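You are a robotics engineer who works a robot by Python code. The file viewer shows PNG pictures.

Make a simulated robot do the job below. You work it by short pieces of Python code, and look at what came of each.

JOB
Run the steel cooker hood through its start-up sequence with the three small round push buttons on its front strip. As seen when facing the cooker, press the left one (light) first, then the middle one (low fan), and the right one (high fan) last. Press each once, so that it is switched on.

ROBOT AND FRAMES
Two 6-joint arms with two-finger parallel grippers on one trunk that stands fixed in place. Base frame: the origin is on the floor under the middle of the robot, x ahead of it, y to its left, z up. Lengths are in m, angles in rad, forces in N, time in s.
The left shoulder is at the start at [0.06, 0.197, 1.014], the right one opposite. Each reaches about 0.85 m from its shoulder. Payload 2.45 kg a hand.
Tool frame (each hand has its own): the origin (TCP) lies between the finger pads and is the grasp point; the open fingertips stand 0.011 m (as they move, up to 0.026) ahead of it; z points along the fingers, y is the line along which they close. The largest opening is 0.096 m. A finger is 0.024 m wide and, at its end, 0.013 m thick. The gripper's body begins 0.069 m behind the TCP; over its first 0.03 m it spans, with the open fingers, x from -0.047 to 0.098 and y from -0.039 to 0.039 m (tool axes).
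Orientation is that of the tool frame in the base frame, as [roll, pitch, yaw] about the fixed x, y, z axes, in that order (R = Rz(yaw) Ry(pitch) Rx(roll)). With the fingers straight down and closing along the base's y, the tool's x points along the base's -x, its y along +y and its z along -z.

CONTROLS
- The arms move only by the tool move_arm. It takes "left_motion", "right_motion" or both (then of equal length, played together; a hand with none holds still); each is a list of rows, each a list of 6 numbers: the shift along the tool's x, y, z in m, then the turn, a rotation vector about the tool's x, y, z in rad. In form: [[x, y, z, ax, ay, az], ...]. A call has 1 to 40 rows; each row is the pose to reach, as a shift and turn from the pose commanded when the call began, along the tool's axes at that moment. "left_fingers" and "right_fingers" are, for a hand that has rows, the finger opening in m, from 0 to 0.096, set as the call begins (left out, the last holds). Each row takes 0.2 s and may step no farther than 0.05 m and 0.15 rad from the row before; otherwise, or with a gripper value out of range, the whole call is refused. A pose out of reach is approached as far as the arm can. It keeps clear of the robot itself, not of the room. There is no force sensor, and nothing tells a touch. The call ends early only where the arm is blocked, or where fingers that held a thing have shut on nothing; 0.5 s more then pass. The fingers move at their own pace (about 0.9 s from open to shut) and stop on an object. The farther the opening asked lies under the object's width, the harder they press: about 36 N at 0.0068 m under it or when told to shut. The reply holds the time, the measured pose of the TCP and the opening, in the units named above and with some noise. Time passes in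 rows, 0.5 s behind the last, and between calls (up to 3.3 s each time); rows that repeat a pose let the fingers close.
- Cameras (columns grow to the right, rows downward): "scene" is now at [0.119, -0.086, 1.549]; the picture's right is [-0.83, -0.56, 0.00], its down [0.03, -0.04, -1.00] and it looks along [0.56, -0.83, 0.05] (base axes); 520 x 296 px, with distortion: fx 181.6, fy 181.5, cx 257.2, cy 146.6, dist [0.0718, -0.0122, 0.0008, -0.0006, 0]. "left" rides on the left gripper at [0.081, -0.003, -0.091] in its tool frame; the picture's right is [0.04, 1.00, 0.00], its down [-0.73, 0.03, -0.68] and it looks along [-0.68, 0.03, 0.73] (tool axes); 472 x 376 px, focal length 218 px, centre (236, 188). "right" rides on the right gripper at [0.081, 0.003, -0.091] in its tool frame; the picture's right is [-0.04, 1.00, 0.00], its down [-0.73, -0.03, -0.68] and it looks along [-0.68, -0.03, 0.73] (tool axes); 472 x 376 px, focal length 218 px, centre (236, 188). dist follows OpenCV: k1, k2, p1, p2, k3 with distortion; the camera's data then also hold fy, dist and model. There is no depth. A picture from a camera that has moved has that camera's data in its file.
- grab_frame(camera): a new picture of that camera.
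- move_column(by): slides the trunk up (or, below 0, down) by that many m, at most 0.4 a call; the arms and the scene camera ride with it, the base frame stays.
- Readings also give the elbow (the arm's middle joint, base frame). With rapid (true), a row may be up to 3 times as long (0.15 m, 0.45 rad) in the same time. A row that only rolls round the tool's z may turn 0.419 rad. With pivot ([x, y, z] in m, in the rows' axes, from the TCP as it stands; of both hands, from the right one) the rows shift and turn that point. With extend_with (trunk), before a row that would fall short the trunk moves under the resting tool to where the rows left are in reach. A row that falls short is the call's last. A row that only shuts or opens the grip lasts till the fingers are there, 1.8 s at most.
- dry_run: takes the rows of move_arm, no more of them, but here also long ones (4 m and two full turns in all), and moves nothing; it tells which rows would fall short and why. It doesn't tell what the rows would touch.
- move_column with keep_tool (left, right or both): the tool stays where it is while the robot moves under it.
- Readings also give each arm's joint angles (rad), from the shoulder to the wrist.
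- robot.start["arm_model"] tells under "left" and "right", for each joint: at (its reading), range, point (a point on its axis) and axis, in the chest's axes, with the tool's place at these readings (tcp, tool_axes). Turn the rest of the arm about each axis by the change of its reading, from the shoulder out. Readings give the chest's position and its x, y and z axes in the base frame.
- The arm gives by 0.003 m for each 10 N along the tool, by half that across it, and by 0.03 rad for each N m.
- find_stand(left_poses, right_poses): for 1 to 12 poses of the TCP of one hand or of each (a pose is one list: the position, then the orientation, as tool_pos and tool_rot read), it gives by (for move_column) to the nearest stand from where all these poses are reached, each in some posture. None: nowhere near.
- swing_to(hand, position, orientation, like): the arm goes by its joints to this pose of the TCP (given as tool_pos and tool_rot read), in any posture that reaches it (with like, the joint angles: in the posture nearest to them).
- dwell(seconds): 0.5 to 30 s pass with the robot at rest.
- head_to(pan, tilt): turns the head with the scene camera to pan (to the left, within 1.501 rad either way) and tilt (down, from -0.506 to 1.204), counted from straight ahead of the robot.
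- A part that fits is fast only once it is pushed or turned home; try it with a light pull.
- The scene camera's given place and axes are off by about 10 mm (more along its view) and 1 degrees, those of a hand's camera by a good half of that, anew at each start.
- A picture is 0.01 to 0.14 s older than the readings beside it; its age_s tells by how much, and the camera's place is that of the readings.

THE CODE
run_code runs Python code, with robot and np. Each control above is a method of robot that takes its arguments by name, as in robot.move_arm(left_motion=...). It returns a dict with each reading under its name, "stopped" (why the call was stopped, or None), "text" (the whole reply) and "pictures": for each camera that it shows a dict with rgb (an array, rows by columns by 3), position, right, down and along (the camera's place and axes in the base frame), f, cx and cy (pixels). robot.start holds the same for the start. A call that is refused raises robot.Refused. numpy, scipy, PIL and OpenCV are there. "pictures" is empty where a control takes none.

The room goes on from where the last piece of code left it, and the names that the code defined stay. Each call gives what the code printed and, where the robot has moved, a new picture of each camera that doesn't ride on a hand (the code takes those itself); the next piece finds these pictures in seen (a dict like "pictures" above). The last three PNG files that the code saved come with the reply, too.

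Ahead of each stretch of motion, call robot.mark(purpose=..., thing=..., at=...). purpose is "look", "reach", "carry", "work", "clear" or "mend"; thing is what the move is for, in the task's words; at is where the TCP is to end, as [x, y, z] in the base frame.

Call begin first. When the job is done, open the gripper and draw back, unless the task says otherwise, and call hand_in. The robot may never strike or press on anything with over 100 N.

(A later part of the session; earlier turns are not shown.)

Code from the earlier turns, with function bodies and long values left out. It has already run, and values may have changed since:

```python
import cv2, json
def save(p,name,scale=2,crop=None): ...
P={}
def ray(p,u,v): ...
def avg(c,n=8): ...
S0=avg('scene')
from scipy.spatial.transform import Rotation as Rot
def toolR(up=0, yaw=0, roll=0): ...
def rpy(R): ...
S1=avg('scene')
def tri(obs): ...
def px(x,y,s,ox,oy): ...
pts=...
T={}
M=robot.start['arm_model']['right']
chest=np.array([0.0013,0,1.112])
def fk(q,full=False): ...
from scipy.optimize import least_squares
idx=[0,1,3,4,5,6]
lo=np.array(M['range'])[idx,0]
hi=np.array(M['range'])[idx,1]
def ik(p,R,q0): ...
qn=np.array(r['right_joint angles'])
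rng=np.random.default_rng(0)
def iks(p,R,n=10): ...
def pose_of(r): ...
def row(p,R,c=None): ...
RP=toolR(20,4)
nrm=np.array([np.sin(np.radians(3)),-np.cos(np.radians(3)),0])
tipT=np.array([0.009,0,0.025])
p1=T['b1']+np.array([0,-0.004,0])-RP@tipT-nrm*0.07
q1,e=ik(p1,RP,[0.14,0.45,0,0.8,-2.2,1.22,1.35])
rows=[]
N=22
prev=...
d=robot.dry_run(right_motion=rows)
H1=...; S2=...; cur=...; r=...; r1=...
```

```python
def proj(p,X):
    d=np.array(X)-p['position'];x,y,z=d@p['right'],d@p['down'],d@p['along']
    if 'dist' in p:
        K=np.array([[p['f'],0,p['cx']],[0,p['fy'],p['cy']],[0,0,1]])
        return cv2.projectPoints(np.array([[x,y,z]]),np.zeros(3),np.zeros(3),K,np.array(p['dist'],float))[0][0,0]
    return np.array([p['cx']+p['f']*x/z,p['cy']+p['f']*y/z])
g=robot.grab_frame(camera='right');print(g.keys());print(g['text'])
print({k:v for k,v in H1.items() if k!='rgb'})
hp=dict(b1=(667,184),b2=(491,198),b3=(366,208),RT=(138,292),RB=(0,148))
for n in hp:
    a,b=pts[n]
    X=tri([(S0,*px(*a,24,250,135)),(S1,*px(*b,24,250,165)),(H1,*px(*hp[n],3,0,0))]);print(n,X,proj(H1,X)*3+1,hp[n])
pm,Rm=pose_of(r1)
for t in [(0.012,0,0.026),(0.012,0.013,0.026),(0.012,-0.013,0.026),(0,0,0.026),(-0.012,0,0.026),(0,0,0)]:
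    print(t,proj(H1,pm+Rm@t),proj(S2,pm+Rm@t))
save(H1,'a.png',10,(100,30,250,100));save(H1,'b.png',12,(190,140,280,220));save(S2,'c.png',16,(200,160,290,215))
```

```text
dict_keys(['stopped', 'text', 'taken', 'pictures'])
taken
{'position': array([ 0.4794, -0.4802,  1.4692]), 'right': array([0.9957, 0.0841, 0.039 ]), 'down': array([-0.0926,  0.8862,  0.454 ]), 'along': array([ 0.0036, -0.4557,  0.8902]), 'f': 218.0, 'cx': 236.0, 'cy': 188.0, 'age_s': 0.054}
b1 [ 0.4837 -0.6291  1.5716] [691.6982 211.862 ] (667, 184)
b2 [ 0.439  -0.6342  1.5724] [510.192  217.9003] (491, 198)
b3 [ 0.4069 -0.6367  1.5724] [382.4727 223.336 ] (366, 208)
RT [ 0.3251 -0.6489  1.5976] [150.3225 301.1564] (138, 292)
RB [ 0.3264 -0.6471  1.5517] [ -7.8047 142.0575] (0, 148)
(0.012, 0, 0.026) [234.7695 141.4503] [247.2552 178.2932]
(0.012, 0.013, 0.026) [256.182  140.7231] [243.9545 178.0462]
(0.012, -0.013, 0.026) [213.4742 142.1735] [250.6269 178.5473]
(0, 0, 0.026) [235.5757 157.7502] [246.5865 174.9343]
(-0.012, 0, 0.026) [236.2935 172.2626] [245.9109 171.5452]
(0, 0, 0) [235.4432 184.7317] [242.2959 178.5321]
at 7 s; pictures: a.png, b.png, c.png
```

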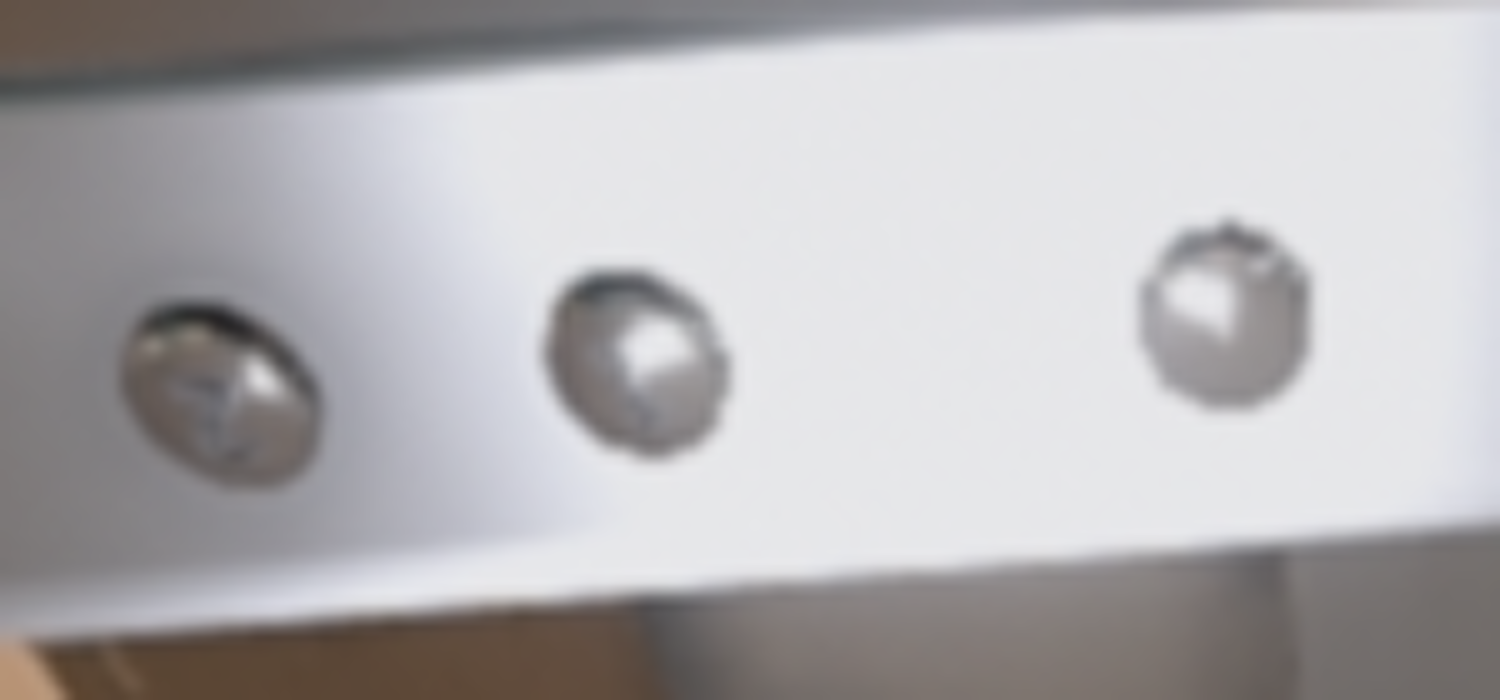

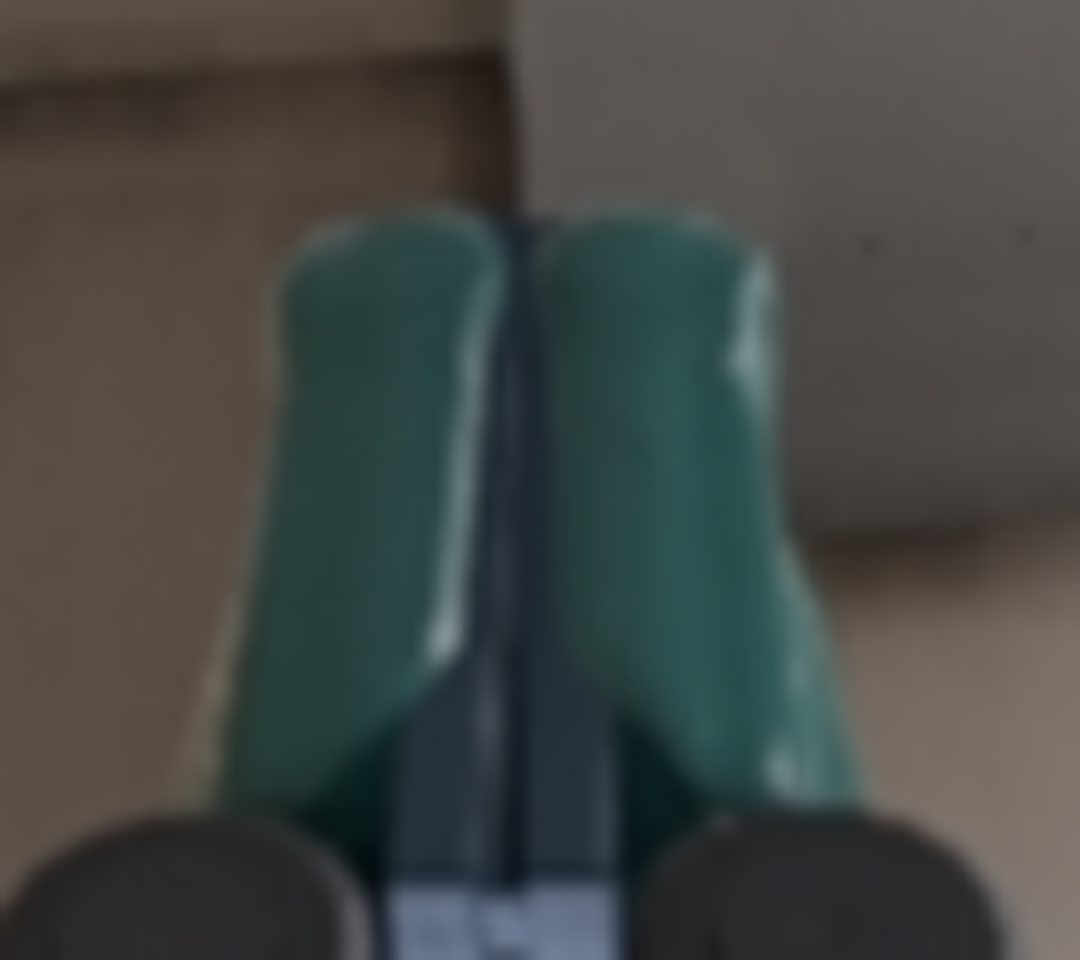

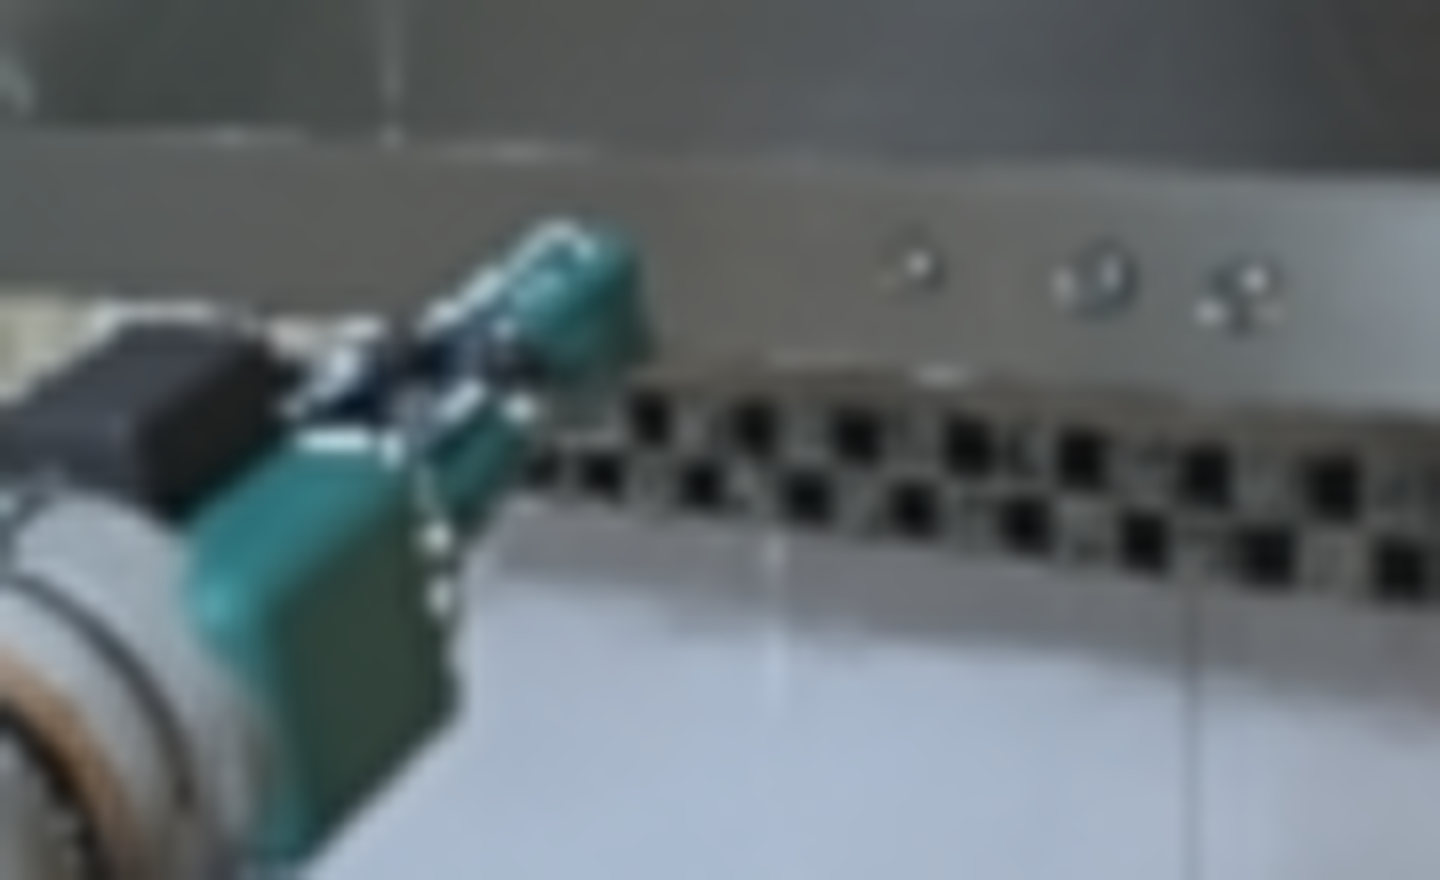

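```python
H1=avg('right',30)
print({k:v for k,v in H1.items() if k!='rgb'})
ps=np.array([robot.grab_frame(camera='right')['pictures']['right']['position'] for i in range(10)]);print(ps.std(0))
for a,b in [((138,292),(1330,202)),((0,148),(1416,37))]:
    n=np.cross(ray(H1,*px(*a,3,0,0)),ray(H1,*px(*b,3,0,0)));d=np.cross(n,[0,0,1]);d/=np.linalg.norm(d);print(d,np.degrees(np.arctan(d[1]/d[0])))
# buttons on a horizontal line 0.081 long
rs=[ray(H1,*px(*hp[n],3,0,0)) for n in ('b1','b2','b3')]
X=np.array([d/d[2] for d in rs]);k=0.081/np.linalg.norm(X[0]-X[2]);print(H1['position']+k*X)
d=ray(H1,233.3,157.3);print('tip',H1['position']+d*0.130/(d@H1['along']))
save(P['right'],'a.png',10,(90,160,190,280));save(P['right'],'b.png',10,(290,160,390,280))
```

```text
{'position': array([ 0.4794, -0.4802,  1.4692]), 'right': array([0.9957, 0.0841, 0.039 ]), 'down': array([-0.0926,  0.8862,  0.454 ]), 'along': array([ 0.0036, -0.4557,  0.8902]), 'f': 218.0, 'cx': 236.0, 'cy': 188.0, 'age_s': 0.054}
[0. 0. 0.]
[ 0.9997  0.0234 -0.    ] 1.3380044380295977
[ 0.9998  0.0212 -0.    ] 1.216093402130562
[[ 0.4783 -0.6513  1.5783]
 [ 0.431  -0.6522  1.5783]
 [ 0.3973 -0.6527  1.5783]]
tip [ 0.48   -0.5558  1.5765]
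at 7 s; pictures: a.png, b.png
```

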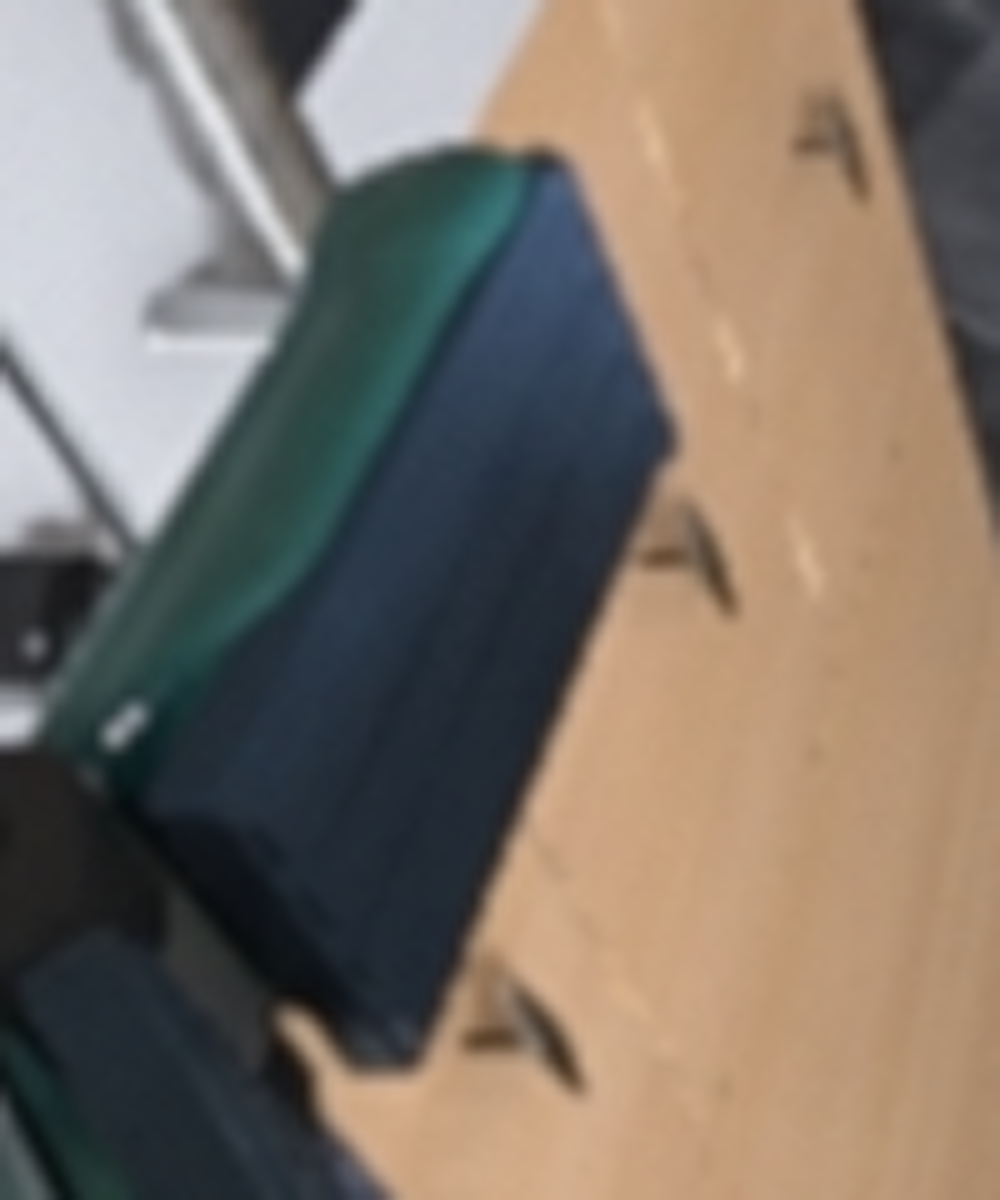

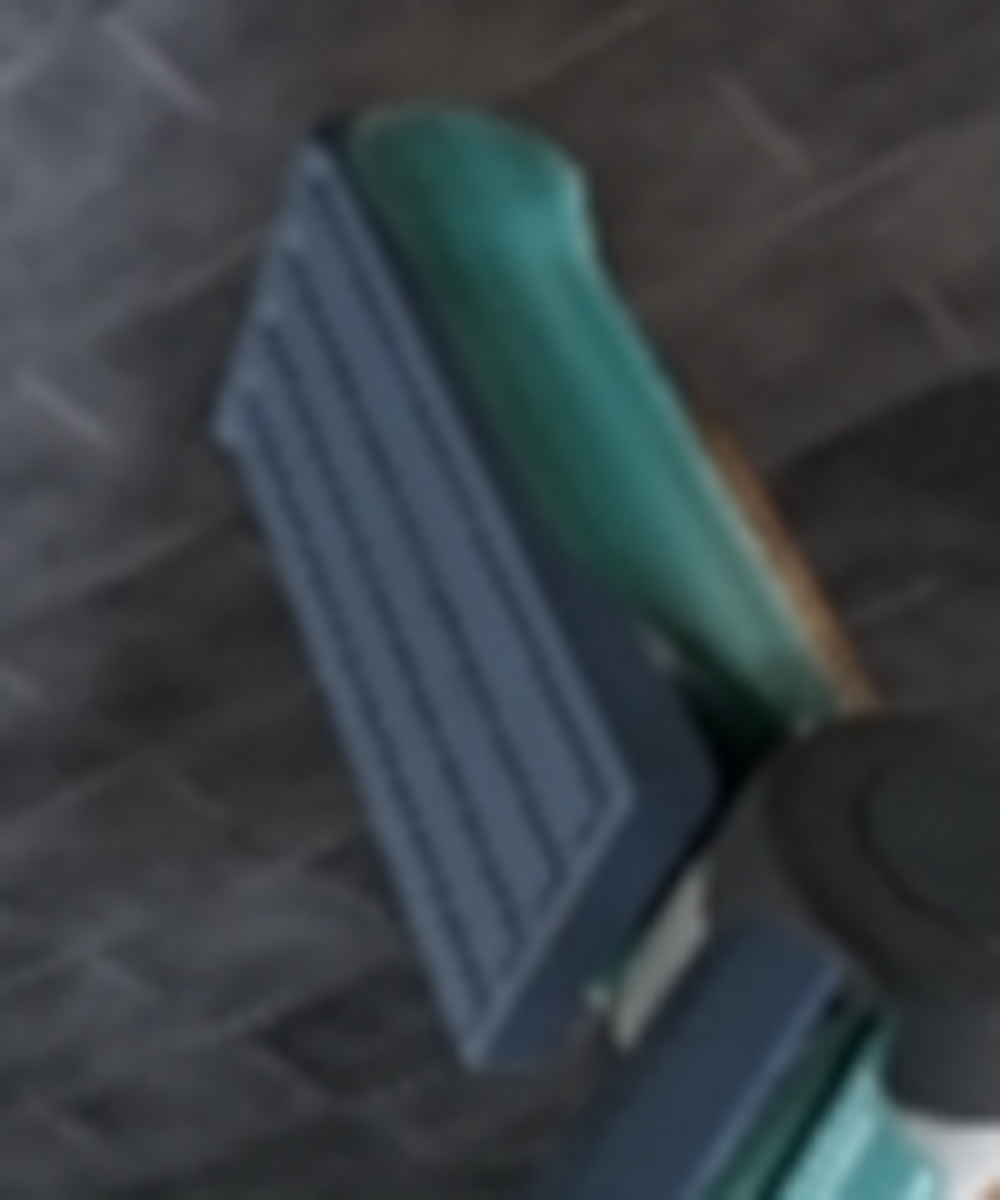

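```python
R0=Rot.from_euler('xyz',robot.start['right_tool_rot']).as_matrix()
def axes(p):
    return Rot.from_matrix(np.c_[p['right'],p['down'],p['along']]).as_matrix()
print(R0.T@axes(P['right']),R0.T@(P['right']['position']-robot.start['right_tool_pos']))
print(Rm.T@axes(H1),Rm.T@(H1['position']-pm))
Cn=Rot.from_matrix((R0.T@axes(P['right'])+Rm.T@axes(H1))/2).as_matrix();cn=np.array([0.081,0.003,-0.091])
obsF=[(px(562,158,10,90,160),(1,-1,0)),(px(680,440,10,90,160),(-1,-1,0)),(px(420,1068,10,90,160),(-1,-1,1)),(px(250,818,10,90,160),(1,-1,1)),
(px(312,130,10,290,160),(1,1,0)),(px(212,432,10,290,160),(-1,1,0)),(px(470,1068,10,290,160),(-1,1,1)),(px(632,795,10,290,160),(1,1,1))]
def pj(c,C,X):
    d=C.T@(X-c);return np.array([235.5,187.5])+218*d[:2]/d[2]
def fF(x):
    c=cn+x[:3];C=Cn@Rot.from_rotvec(x[3:6]).as_matrix();o=[]
    for uv,(sx,sy,b) in obsF:
        o+=list((pj(c,C,np.array([sx*x[6+b],sy*(0.048+b*x[10]),x[8] if b else 0.011]))-uv)/0.5)
    o+=list((pj(c,C,np.array([x[6],0,x[9]]))-px(525,215,12,190,140))/0.5)
    o+=list((pj(c,C,np.array([x[7],0,x[9]+x[8]-0.011]))-px(505,885,12,190,140))/0.5)
    return np.r_[o,x[:3]/0.007,x[3:6]/0.01,x[10]/0.001]
s=least_squares(fF,[0]*6+[.011,.011,-.03,.024,0]);print(s.x,s.fun);print(np.sqrt(np.diag(np.linalg.inv(s.jac.T@s.jac))))
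xF=s.x
```

```text
[[-0.0408 -0.7363 -0.6754]
 [ 0.9992 -0.0301 -0.0276]
 [-0.     -0.676   0.7369]] [ 0.0823  0.0043 -0.0897]
[[-0.0395 -0.7317 -0.6804]
 [ 0.9992 -0.028  -0.028 ]
 [ 0.0014 -0.681   0.7323]] [ 0.0815  0.0037 -0.0904]
[ 0.0066  0.0005  0.0088 -0.0005  0.0091 -0.0165  0.0119  0.0109 -0.0312  0.0258  0.001 ] [ 1.1631 -1.1402  0.2644  1.1303  0.2722  0.9914 -1.7952  0.054   0.2598 -0.3262  1.5212 -0.7057 -0.2647 -1.3733 -1.479   0.8463  0.0027  1.1443  1.1528
 -0.6419  0.9406  0.0771  1.259  -0.0497  0.9146 -1.6522  1.0037]
[0.0007 0.0006 0.0007 0.0072 0.0044 0.0019 0.0002 0.0002 0.0003 0.0003 0.0003]
at 7 s; pictures: none, as the robot has not moved
```

```python
def fix(p,x=None):
    x=xF if x is None else x
    Rt=axes(p)@Cn.T;pt=p['position']-Rt@cn
    C=Rt@Cn@Rot.from_rotvec(x[3:6]).as_matrix()
    q=dict(p);q.update(position=pt+Rt@(cn+x[:3]),right=C[:,0],down=C[:,1],along=C[:,2],cx=235.5,cy=187.5,pt=pt,Rt=Rt)
    return q
F1=fix(H1);print(F1['pt'],pm)
rs=[ray(F1,*px(*hp[n],3,0,0)) for n in ('b1','b2','b3')]
X=np.array([d/d[2] for d in rs]);k=0.081/np.linalg.norm(X[0]-X[2]);Bs=F1['position']+k*X;print(Bs)
yawH=np.arctan2(Bs[0,1]-Bs[2,1],Bs[0,0]-Bs[2,0]);print(np.degrees(yawH))
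tipT=np.array([0.012,0,0.026])
def line(p,R,N,c=None,frm=None):
    c=c or cur;frm=frm or c;rv=Rot.from_matrix(frm[1].T@R).as_rotvec();o=[]
    for k in range(1,N+1):
        t=k/N;s=0.4*t+0.6*(3*t*t-2*t**3)
        o.append(row(frm[0]+s*(p-frm[0]),frm[1]@Rot.from_rotvec(rv*s).as_matrix(),c))
    return o
RP=toolR(20,2);nrm=np.array([np.sin(np.radians(1.5)),-np.cos(np.radians(1.5)),0])
cur=(F1['pt'],F1['Rt'])
p2=Bs[0]+[0,0,-0.001]-RP@tipT-nrm*0.025;print(p2,p2-cur[0])
robot.mark(purpose="reach",thing="left button (light) of the cooker hood",at=[float(a) for a in p2])
r=robot.move_arm(right_motion=line(p2,RP,5));print(r['text']);r2=r
cur=(p2,RP)
H2=avg('right',3);S3=avg('scene',3);F2=fix(H2);print(F2['pt'],p2)
save(H2,'r.png',3);save(S3,'c.png',16,(200,160,290,215))
```

```text
[ 0.4804 -0.5376  1.5767] [ 0.4797 -0.5373  1.5767]
[[ 0.4798 -0.6632  1.5769]
 [ 0.4323 -0.6624  1.5769]
 [ 0.3988 -0.6618  1.5769]]
-0.9822693225623044
[ 0.4782 -0.6097  1.5783] [-0.0022 -0.0721  0.0016]
time: 8.6
left_tool_pos: [0.4162, 0.1966, 1.3525]
left_tool_rot: [3.141, 0.0, -3.14]
left_finger_gap: 0.096
left_joint angles: [-0.421, 0.284, 0.0, 0.97, -0.353, 2.011, 0.29]
left_elbow: [0.1776, 0.2561, 1.4228]
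right_tool_pos: [0.4794, -0.6101, 1.5759]
right_tool_rot: [-0.012, 1.226, -1.548]
right_finger_gap: 0.0
right_joint angles: [0.14, 0.403, 0.0, 0.777, -2.189, 1.189, 1.351]
right_elbow: [0.221, -0.3187, 1.3808]
right joints allow a turn about the tool's z of: [1.571, -4.363]
trunk travel left (down, up): [-0.589, 0.001]
chest position: [0.0014, 0.0003, 1.1126]
chest axes: [[1.0, 0.0, -0.0008], [0.0, 1.0, 0.0001], [0.0008, -0.0001, 1.0]]
head pan, tilt: [-0.977, -0.049]
[ 0.4785 -0.6098  1.5751] [ 0.4782 -0.6097  1.5783]
at 9 s; pictures: scene, r.png, c.png
```

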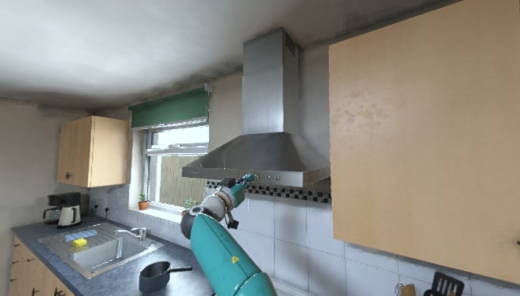

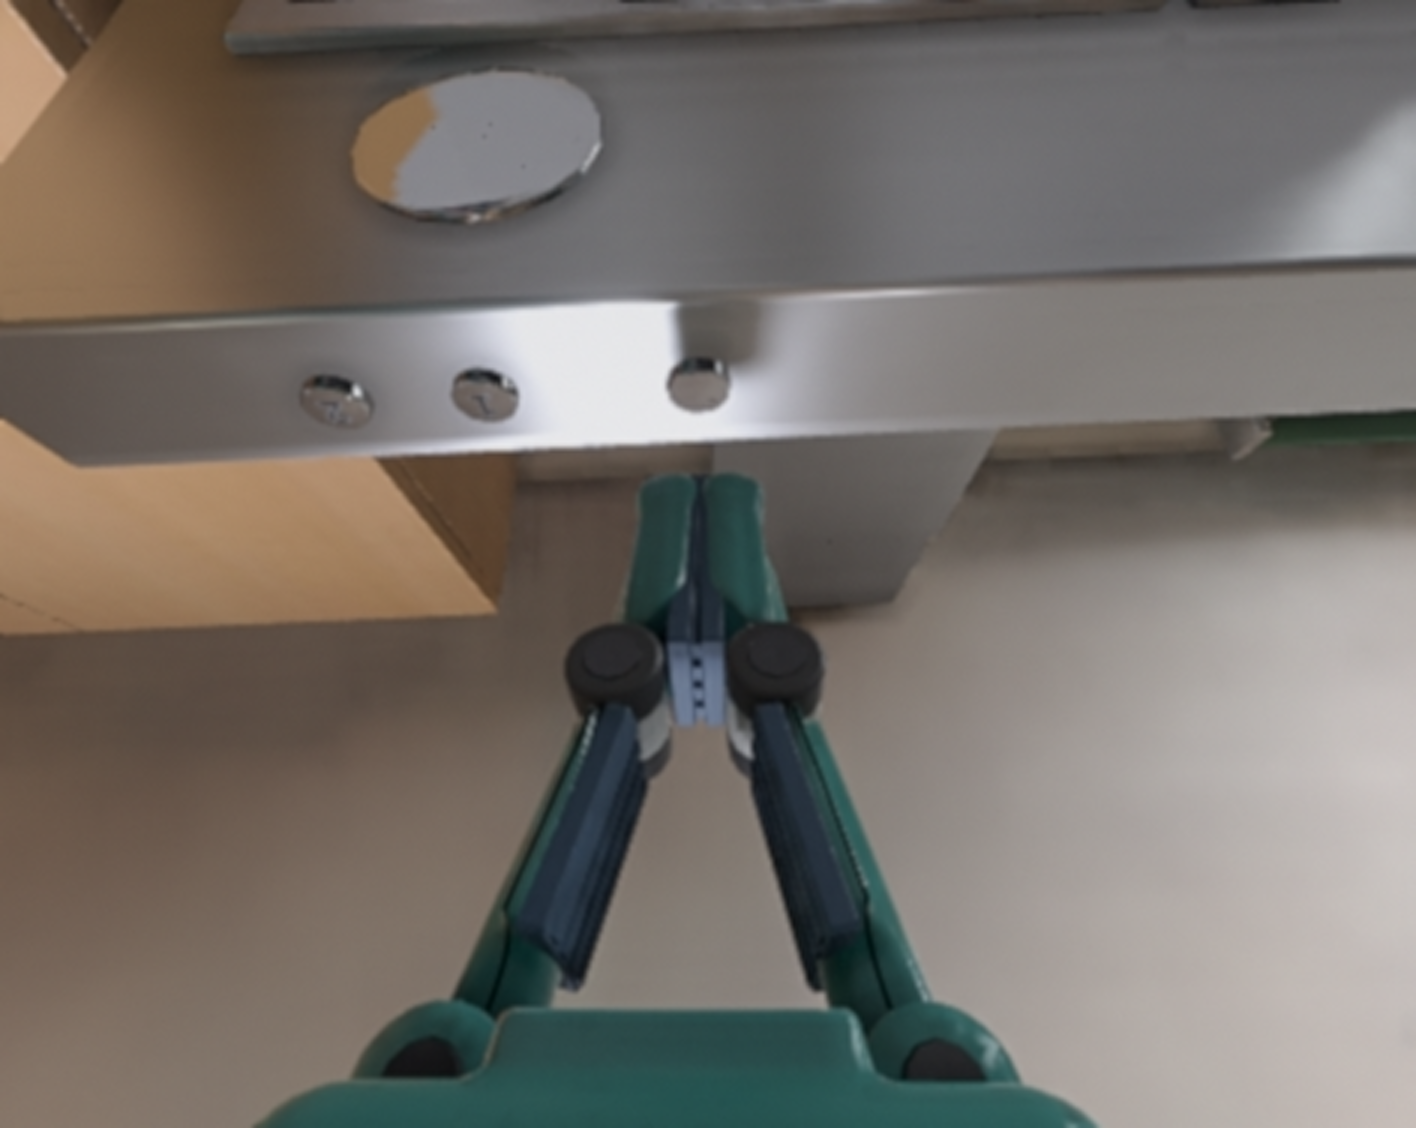

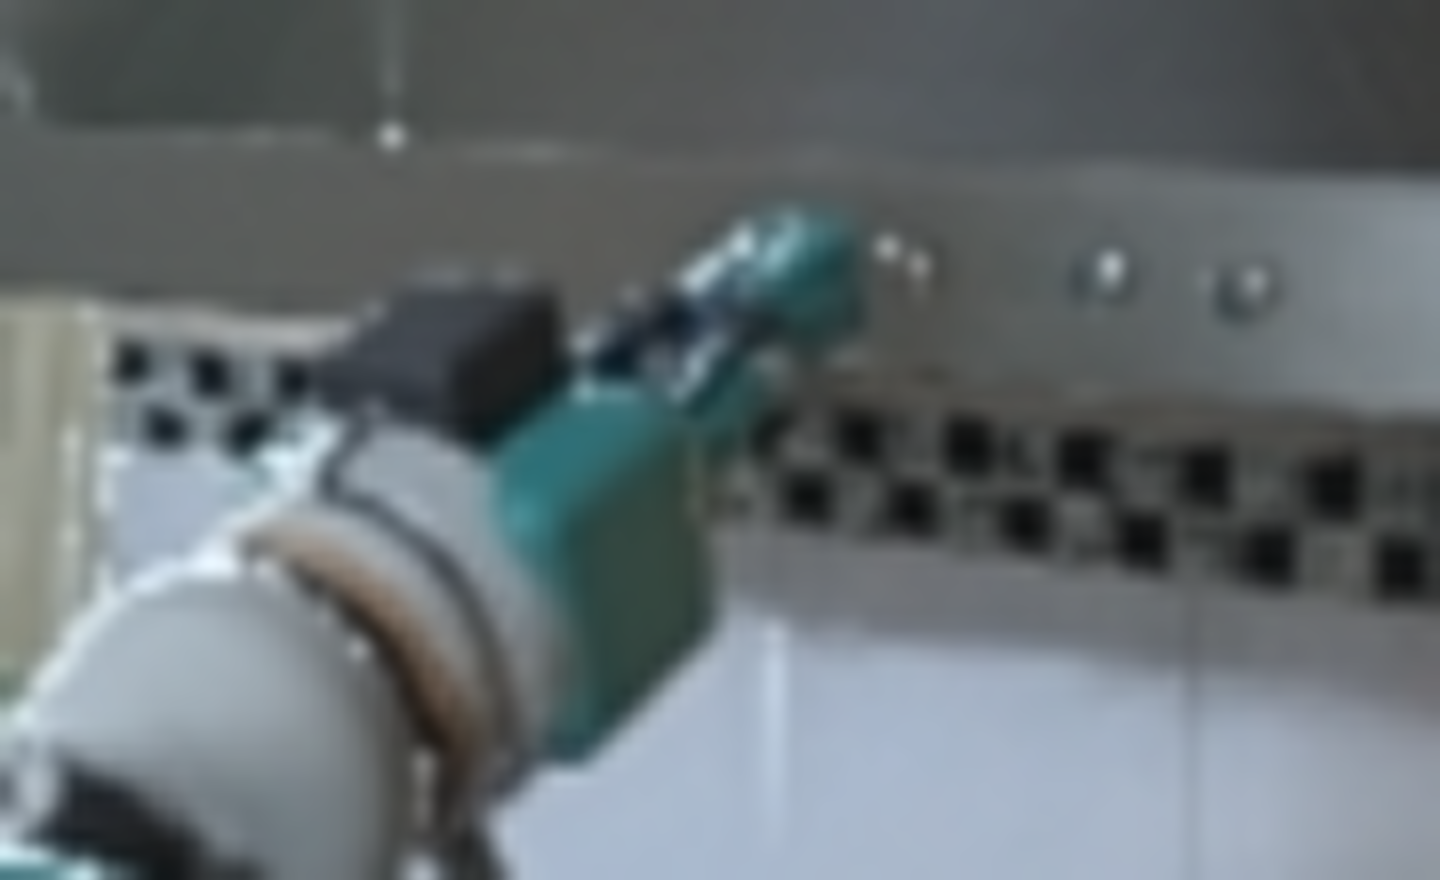

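```python
hp2=dict(b1=(699,384),b2=(485,394),b3=(336,401),RT=(80,466),lamp=(472,222))
hp['lamp']=(473,47)
for n in hp2:
    X=tri([(F1,*px(*hp[n],3,0,0)),(F2,*px(*hp2[n],3,0,0))]);print(n,X,proj(F1,X)*3+1-hp[n],proj(F2,X)*3+1-hp2[n])
print('tip',F2['pt']+F2['Rt']@tipT)
print(fk(r1['right_joint angles'])[0],fk(r2['right_joint angles'])[0])
print(Rot.from_matrix(F2['Rt']@RP.T).as_rotvec())
save(H2,'a.png',10,(95,90,265,170))
```

```text
b1 [ 0.4798 -0.6705  1.5816] [ 0.0778 -0.0065] [-0.0936  0.0051]
b2 [ 0.4298 -0.6702  1.5818] [-1.1674 -0.3407] [1.3962 0.3063]
b3 [ 0.3946 -0.6701  1.5821] [-1.1632 -0.5147] [1.4099 0.4545]
RT [ 0.3105 -0.674   1.6071] [0.6387 0.2828] [-0.7714 -0.2376]
lamp [ 0.4302 -0.7001  1.5589] [-0.0111 -0.0048] [0.0133 0.0047]
tip [ 0.4795 -0.6383  1.5725]
[ 0.4805 -0.5374  1.5779] [ 0.4778 -0.6094  1.5777]
[ 0.0061  0.0044 -0.0009]
at 9 s; pictures: a.png
```

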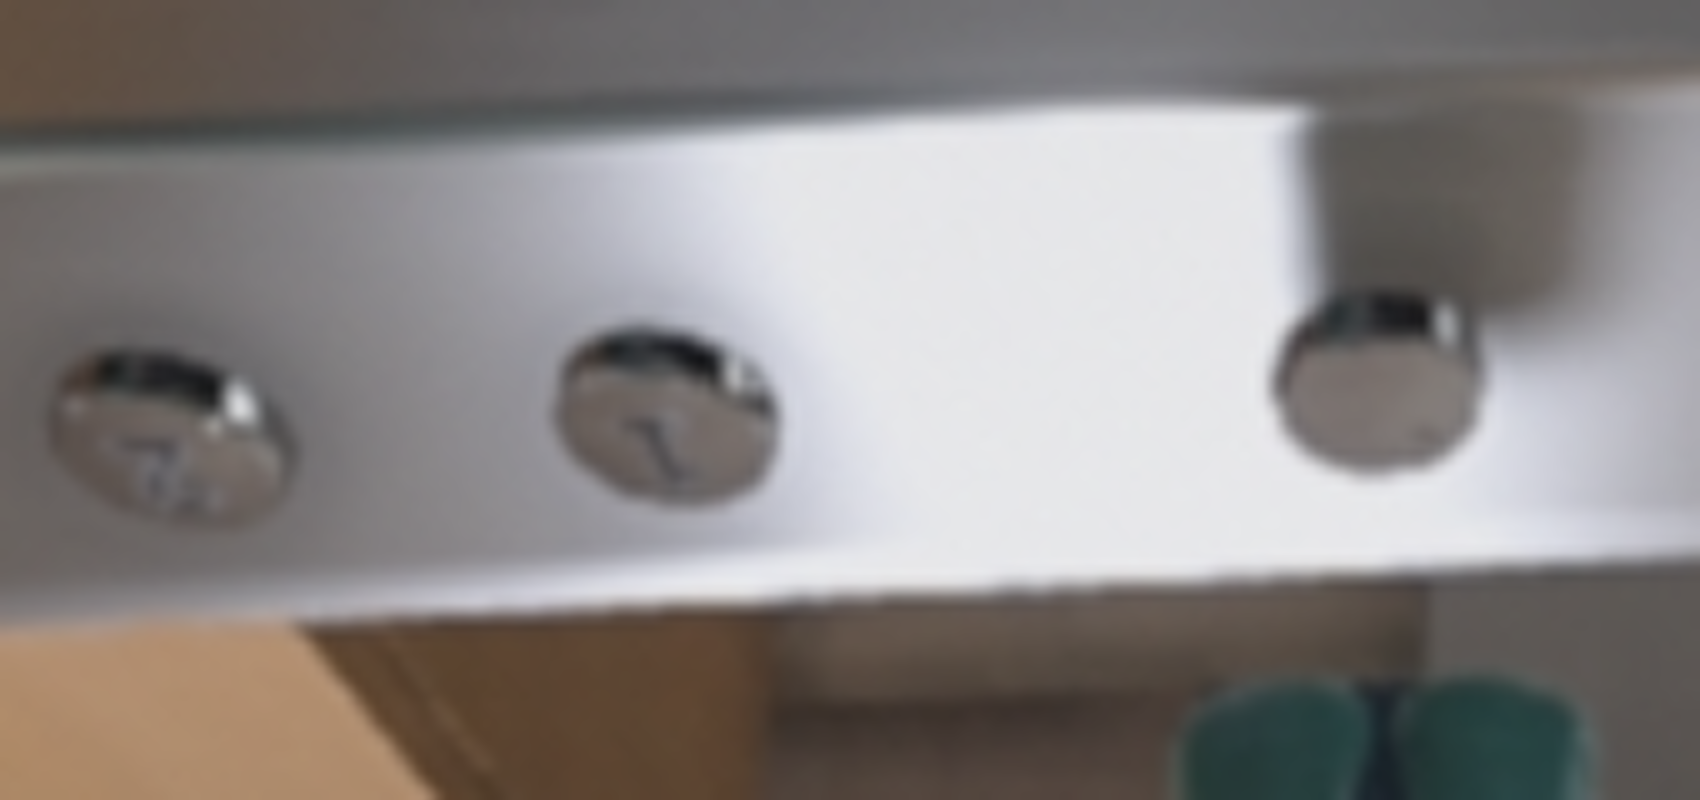

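```python
o1=dict(b1=px(1226,319,10,100,30),b2=px(638,364,10,100,30),b3=px(222,396,10,100,30),RT=px(138,292,3,0,0),lamp=px(473,47,3,0,0),cup=px(494,553,3,0,0),chim=px(879,543,3,0,0))
o2=dict(b1=px(1380,381,10,95,90),b2=px(668,416,10,95,90),b3=px(173,437,10,95,90),RT=px(80,466,3,0,0),lamp=px(472,222,3,0,0),cup=px(496,612,3,0,0),chim=px(893,600,3,0,0))
names=list(o1)
views=[(F1,r1,o1),(F2,r2,o2)]
def bundle(views):
    X0=np.array([tri([(F1,*o1[n]),(F2,*o2[n])]) for n in names]);nv=len(views)
    def f(x):
        xf=x[:11];sc=x[11:17];dp=x[17:17+6*nv].reshape(-1,6);X=dict(zip(names,x[17+6*nv:].reshape(-1,3)))
        o=list(fF(xf))+[(xf[9]-0.0258)/0.0005]
        for (F,rr,ob),d in zip(views,dp):
            pt=F['pt']+d[:3];Rt=Rot.from_rotvec(d[3:]).as_matrix()@F['Rt']
            pm,Rm=pose_of(rr)
            o+=list(d[:3]/0.0007)+list(d[3:]/0.002)+list((pt-pm)/0.0007)+list(Rot.from_matrix(Rt@Rm.T).as_rotvec()/0.002)
            c=pt+Rt@(cn+xf[:3]);C=Rt@Cn@Rot.from_rotvec(xf[3:6]).as_matrix()
            for n in ob:o+=list((pj(c,C,X[n])-ob[n])/(0.3 if n[0]=='b' else 0.6))
        Rs=Rot.from_rotvec(sc[3:]).as_matrix();o+=list(sc[:3]/0.012)+list(sc[3:]/0.018)
        for S,i,oy,cup in ((S0,0,135,(987,58)),(S1,1,165,(987,137))):
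            q=dict(S);q['position']=S['position']+sc[:3]
            for k in('right','down','along'):q[k]=Rs@S[k]
            for n in('b1','b2','b3','RT'):o+=list((proj(q,X[n])-px(*pts[n][i],24,250,oy))/0.35)
            o+=list((proj(q,X['cup'])-px(*cup,3,0,0))/0.6)
        o+=[(X['b1'][2]-X['b3'][2])/0.0003,(X['b1'][2]-X['b2'][2])/0.0003]
        return np.array(o)
    s=least_squares(f,np.r_[xF,np.zeros(6+6*nv),X0.ravel()],x_scale=0.01)
    sd=np.sqrt(np.diag(np.linalg.inv(s.jac.T@s.jac)))
    print('cost',2*s.cost,len(s.fun)-len(s.x));print(s.x[:11],s.x[11:17])
    X=s.x[17+6*nv:].reshape(-1,3)
    for n,a,b in zip(names,X,sd[17+6*nv:].reshape(-1,3)):print(n,a,b)
    for (F,rr,ob),d in zip(views,s.x[17:17+6*nv].reshape(-1,6)):print('tip',F['pt']+d[:3]+Rot.from_rotvec(d[3:]).as_matrix()@F['Rt']@tipT,d)
    return X
XB=bundle(views)
```

```text
cost 46.27558059025027 58
[ 0.0067  0.0006  0.0089 -0.0016  0.0084 -0.0162  0.0119  0.0109 -0.0312  0.0258  0.001 ] [-0.0037 -0.0256  0.0041 -0.0063 -0.0016 -0.0184]
b1 [ 0.4799 -0.6706  1.5821] [0.0004 0.0016 0.0014]
b2 [ 0.4298 -0.6701  1.5821] [0.0007 0.0015 0.0015]
b3 [ 0.3949 -0.6699  1.5821] [0.001  0.0015 0.0014]
RT [ 0.3106 -0.674   1.6072] [0.0015 0.0013 0.0015]
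lamp [ 0.4308 -0.6988  1.5583] [0.0011 0.0032 0.002 ]
cup [ 0.2625 -0.8348  2.0767] [0.0029 0.0049 0.0066]
chim [ 0.74   -0.9304  2.3049] [0.0163 0.0251 0.0509]
tip [ 0.4823 -0.5661  1.5745] [-0.0001  0.0001  0.0001  0.0015 -0.0003  0.0007]
tip [ 0.4797 -0.6383  1.5728] [ 0.0002  0.      0.0003 -0.0008  0.     -0.    ]
at 9 s; pictures: none, as the robot has not moved
```

```python
Bs=XB[:3].copy()
tip2=np.array([0.4797,-0.6383,1.5728])
off=cur[0]-tip2   # commanded TCP minus true tip edge
def cmd(x,y,z): return np.array([x,y,z])+off
zt=1.580
path=[cmd(0.4798,-0.644,1.576),cmd(0.4799,-0.653,1.5792),cmd(0.4799,-0.661,zt),cmd(0.4799,-0.667,zt),cmd(0.4799,-0.6715,zt),cmd(0.4799,-0.6745,zt)]
rows=[row(p,RP) for p in path]
d=robot.dry_run(right_motion=rows);print(d['text'])
assert 'every row' in d['text']
robot.mark(purpose="work",thing="left button (light) of the cooker hood",at=[float(a) for a in path[-1]])
r=robot.move_arm(right_motion=rows);cur=(path[-1],RP);r3=r
def look():
    H=avg('right',3);S=avg('scene',3);F=fix(H);pm,Rm=pose_of(r)
    print('stopped',r['stopped'],'q',r['right_joint angles'],'gap',r['right_finger_gap'])
    print('aim tip',cur[0]-off,'tip',F['pt']+F['Rt']@tipT,pm+Rm@tipT,'rot err',Rot.from_matrix(F['Rt']@cur[1].T).as_rotvec())
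    save(H,'r.png',3);save(H,'a.png',8,(110,110,350,200));save(S,'c.png',16,(210,160,300,215))
    return F,S
F3,S4=look()
```

```text
every row is in reach
stopped None q [0.206, 0.518, 0.0, 0.49, -2.103, 1.051, 1.227] gap 0.0
aim tip [ 0.4799 -0.6745  1.58  ] tip [ 0.4787 -0.6676  1.5812] [ 0.4794 -0.6678  1.5812] rot err [ 0.005   0.0037 -0.0017]
at 10 s; pictures: scene, r.png, a.png, c.png
```

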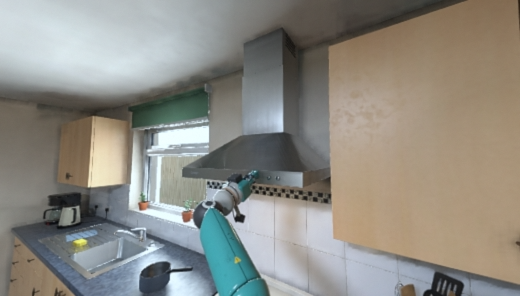

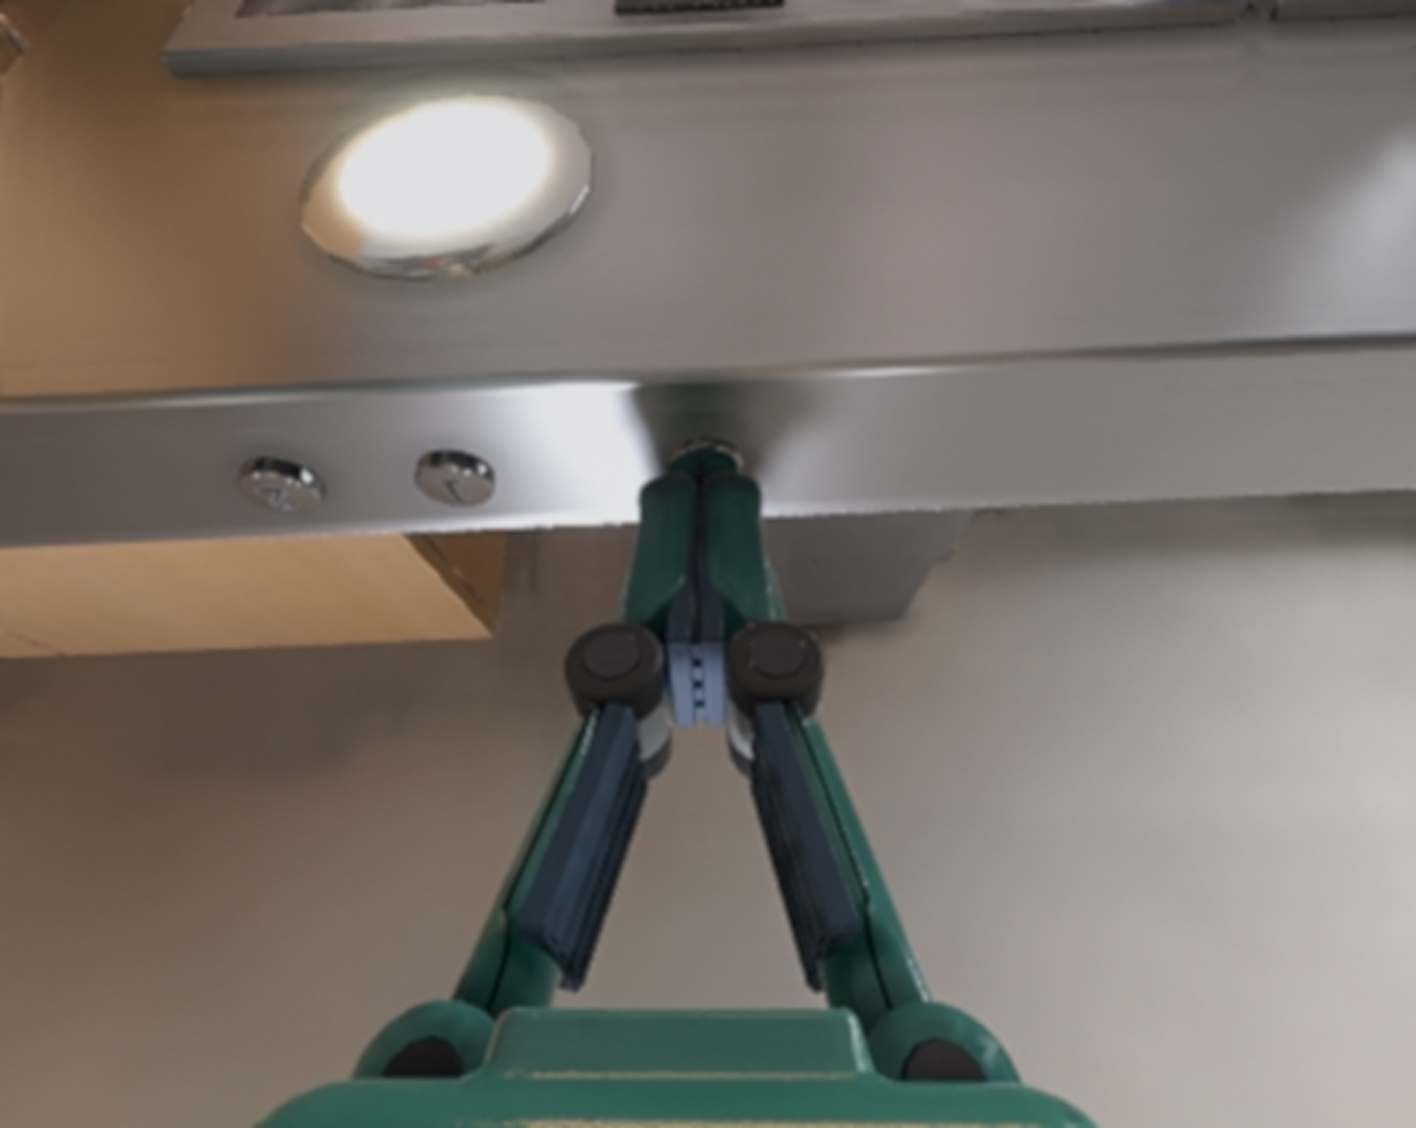

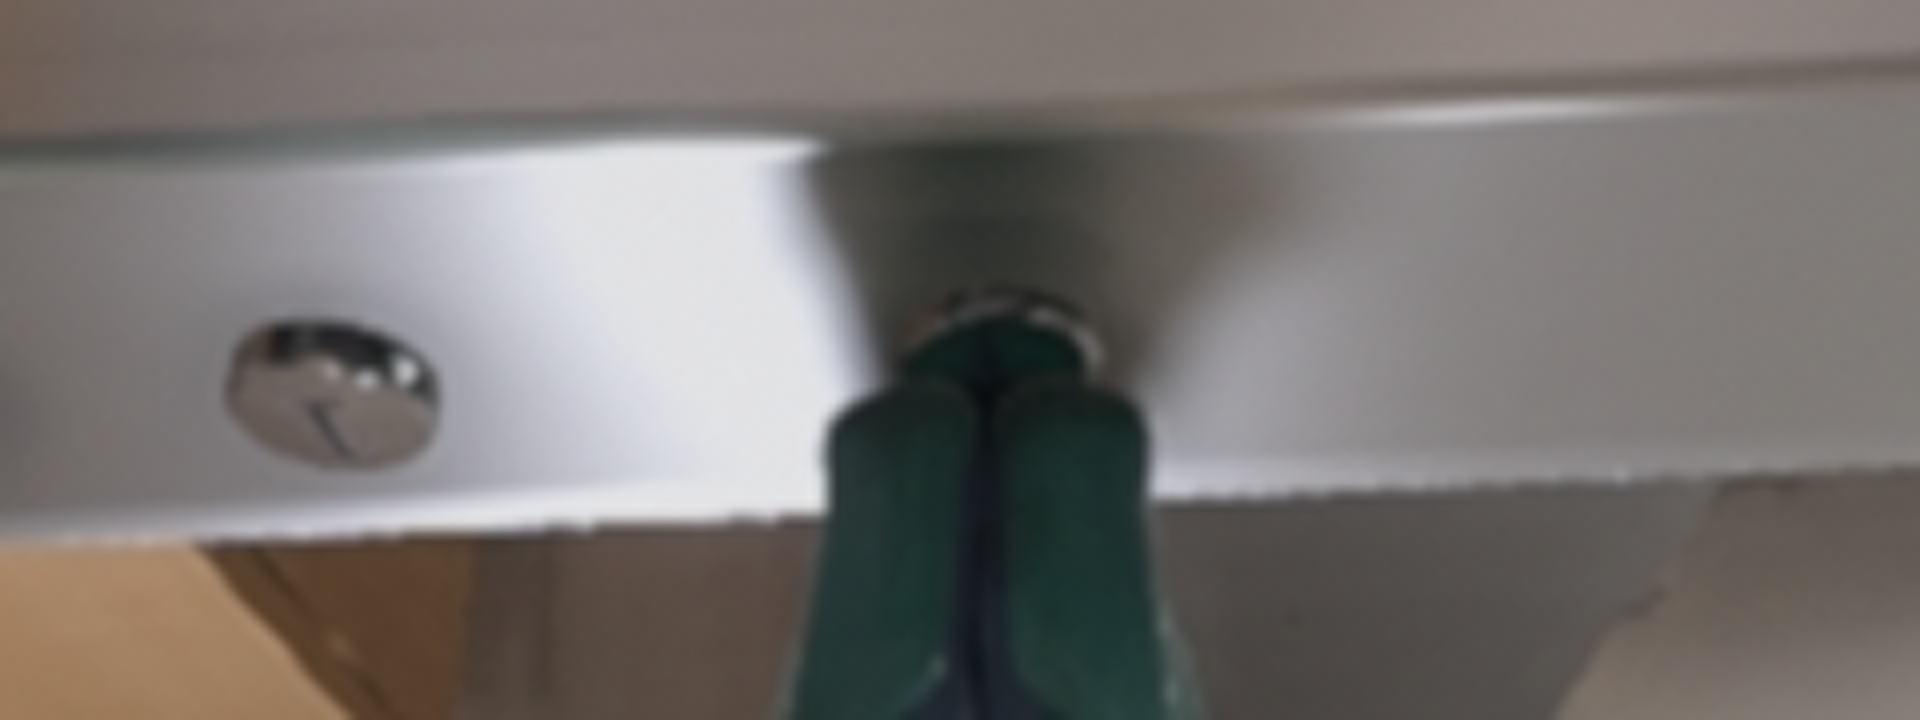

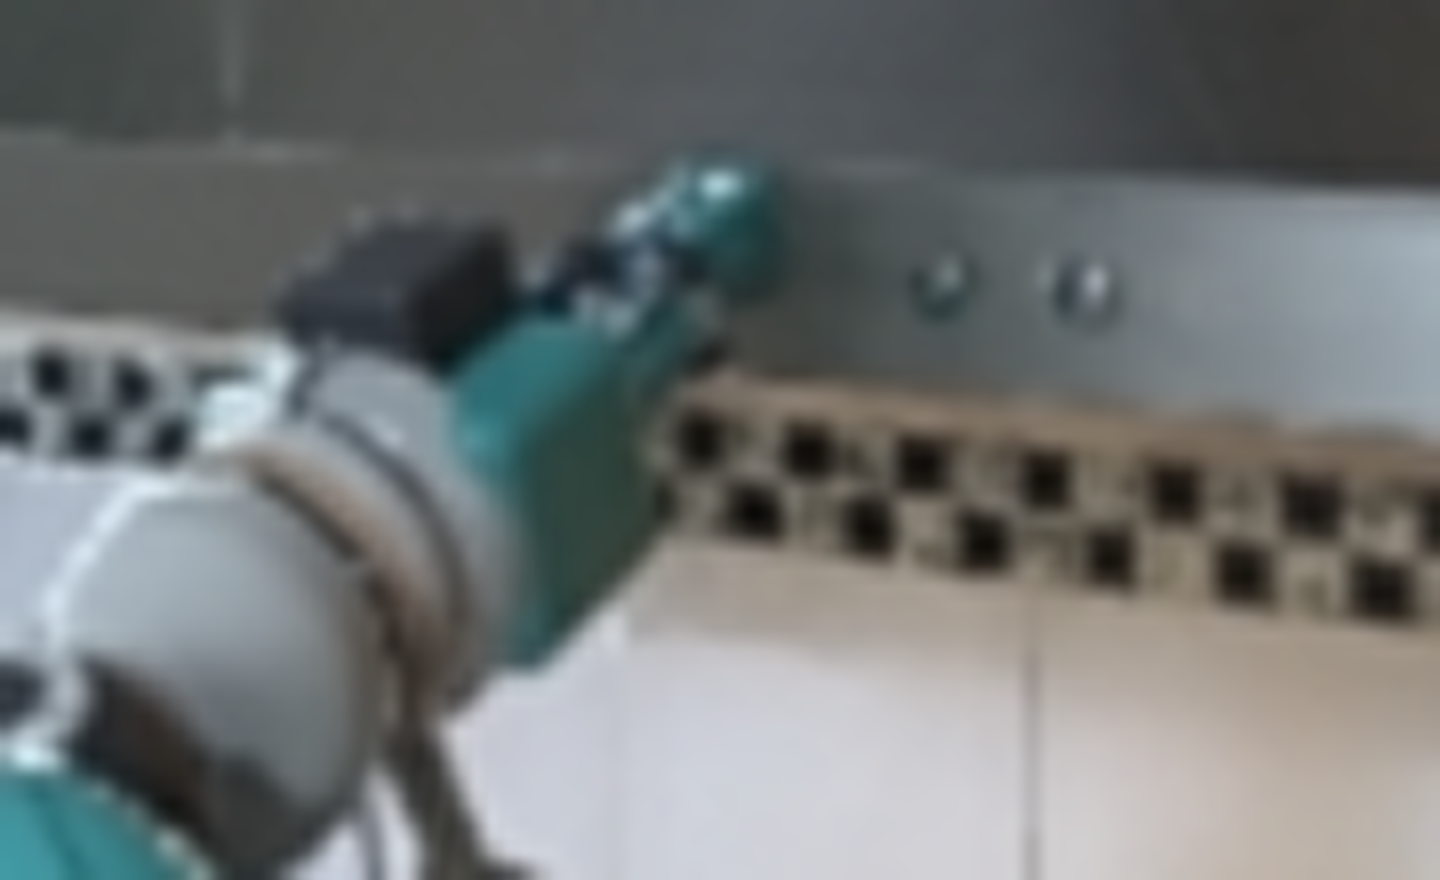

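```python
x1,x2,x3=0.4799,0.4312,0.3970
def hop(xa,xb):
    return [cmd(xa+(xb-xa)*s,y,zt) for s,y in [(0,-0.665),(0.04,-0.655),(0.3,-0.649),(0.66,-0.648),(0.92,-0.650),(1,-0.653)]]
path=hop(x1,x2)
robot.mark(purpose="reach",thing="middle button (low fan) of the cooker hood",at=[float(a) for a in path[-1]])
r=robot.move_arm(right_motion=[row(p,RP) for p in path]);cur=(path[-1],RP)
F4,S5=look()
for b in Bs: print(proj(F4,b)*3+1)
```

```text
stopped None q [0.187, 0.234, 0.0, 0.988, -2.197, 1.178, 1.415] gap 0.0
aim tip [ 0.4312 -0.653   1.58  ] tip [ 0.4322 -0.6528  1.5822] [ 0.4317 -0.6525  1.5827] rot err [0.0033 0.0036 0.0012]
[922.3941 395.3562]
[686.9623 407.3083]
[522.3665 415.0602]
at 12 s; pictures: scene, r.png, a.png, c.png
```

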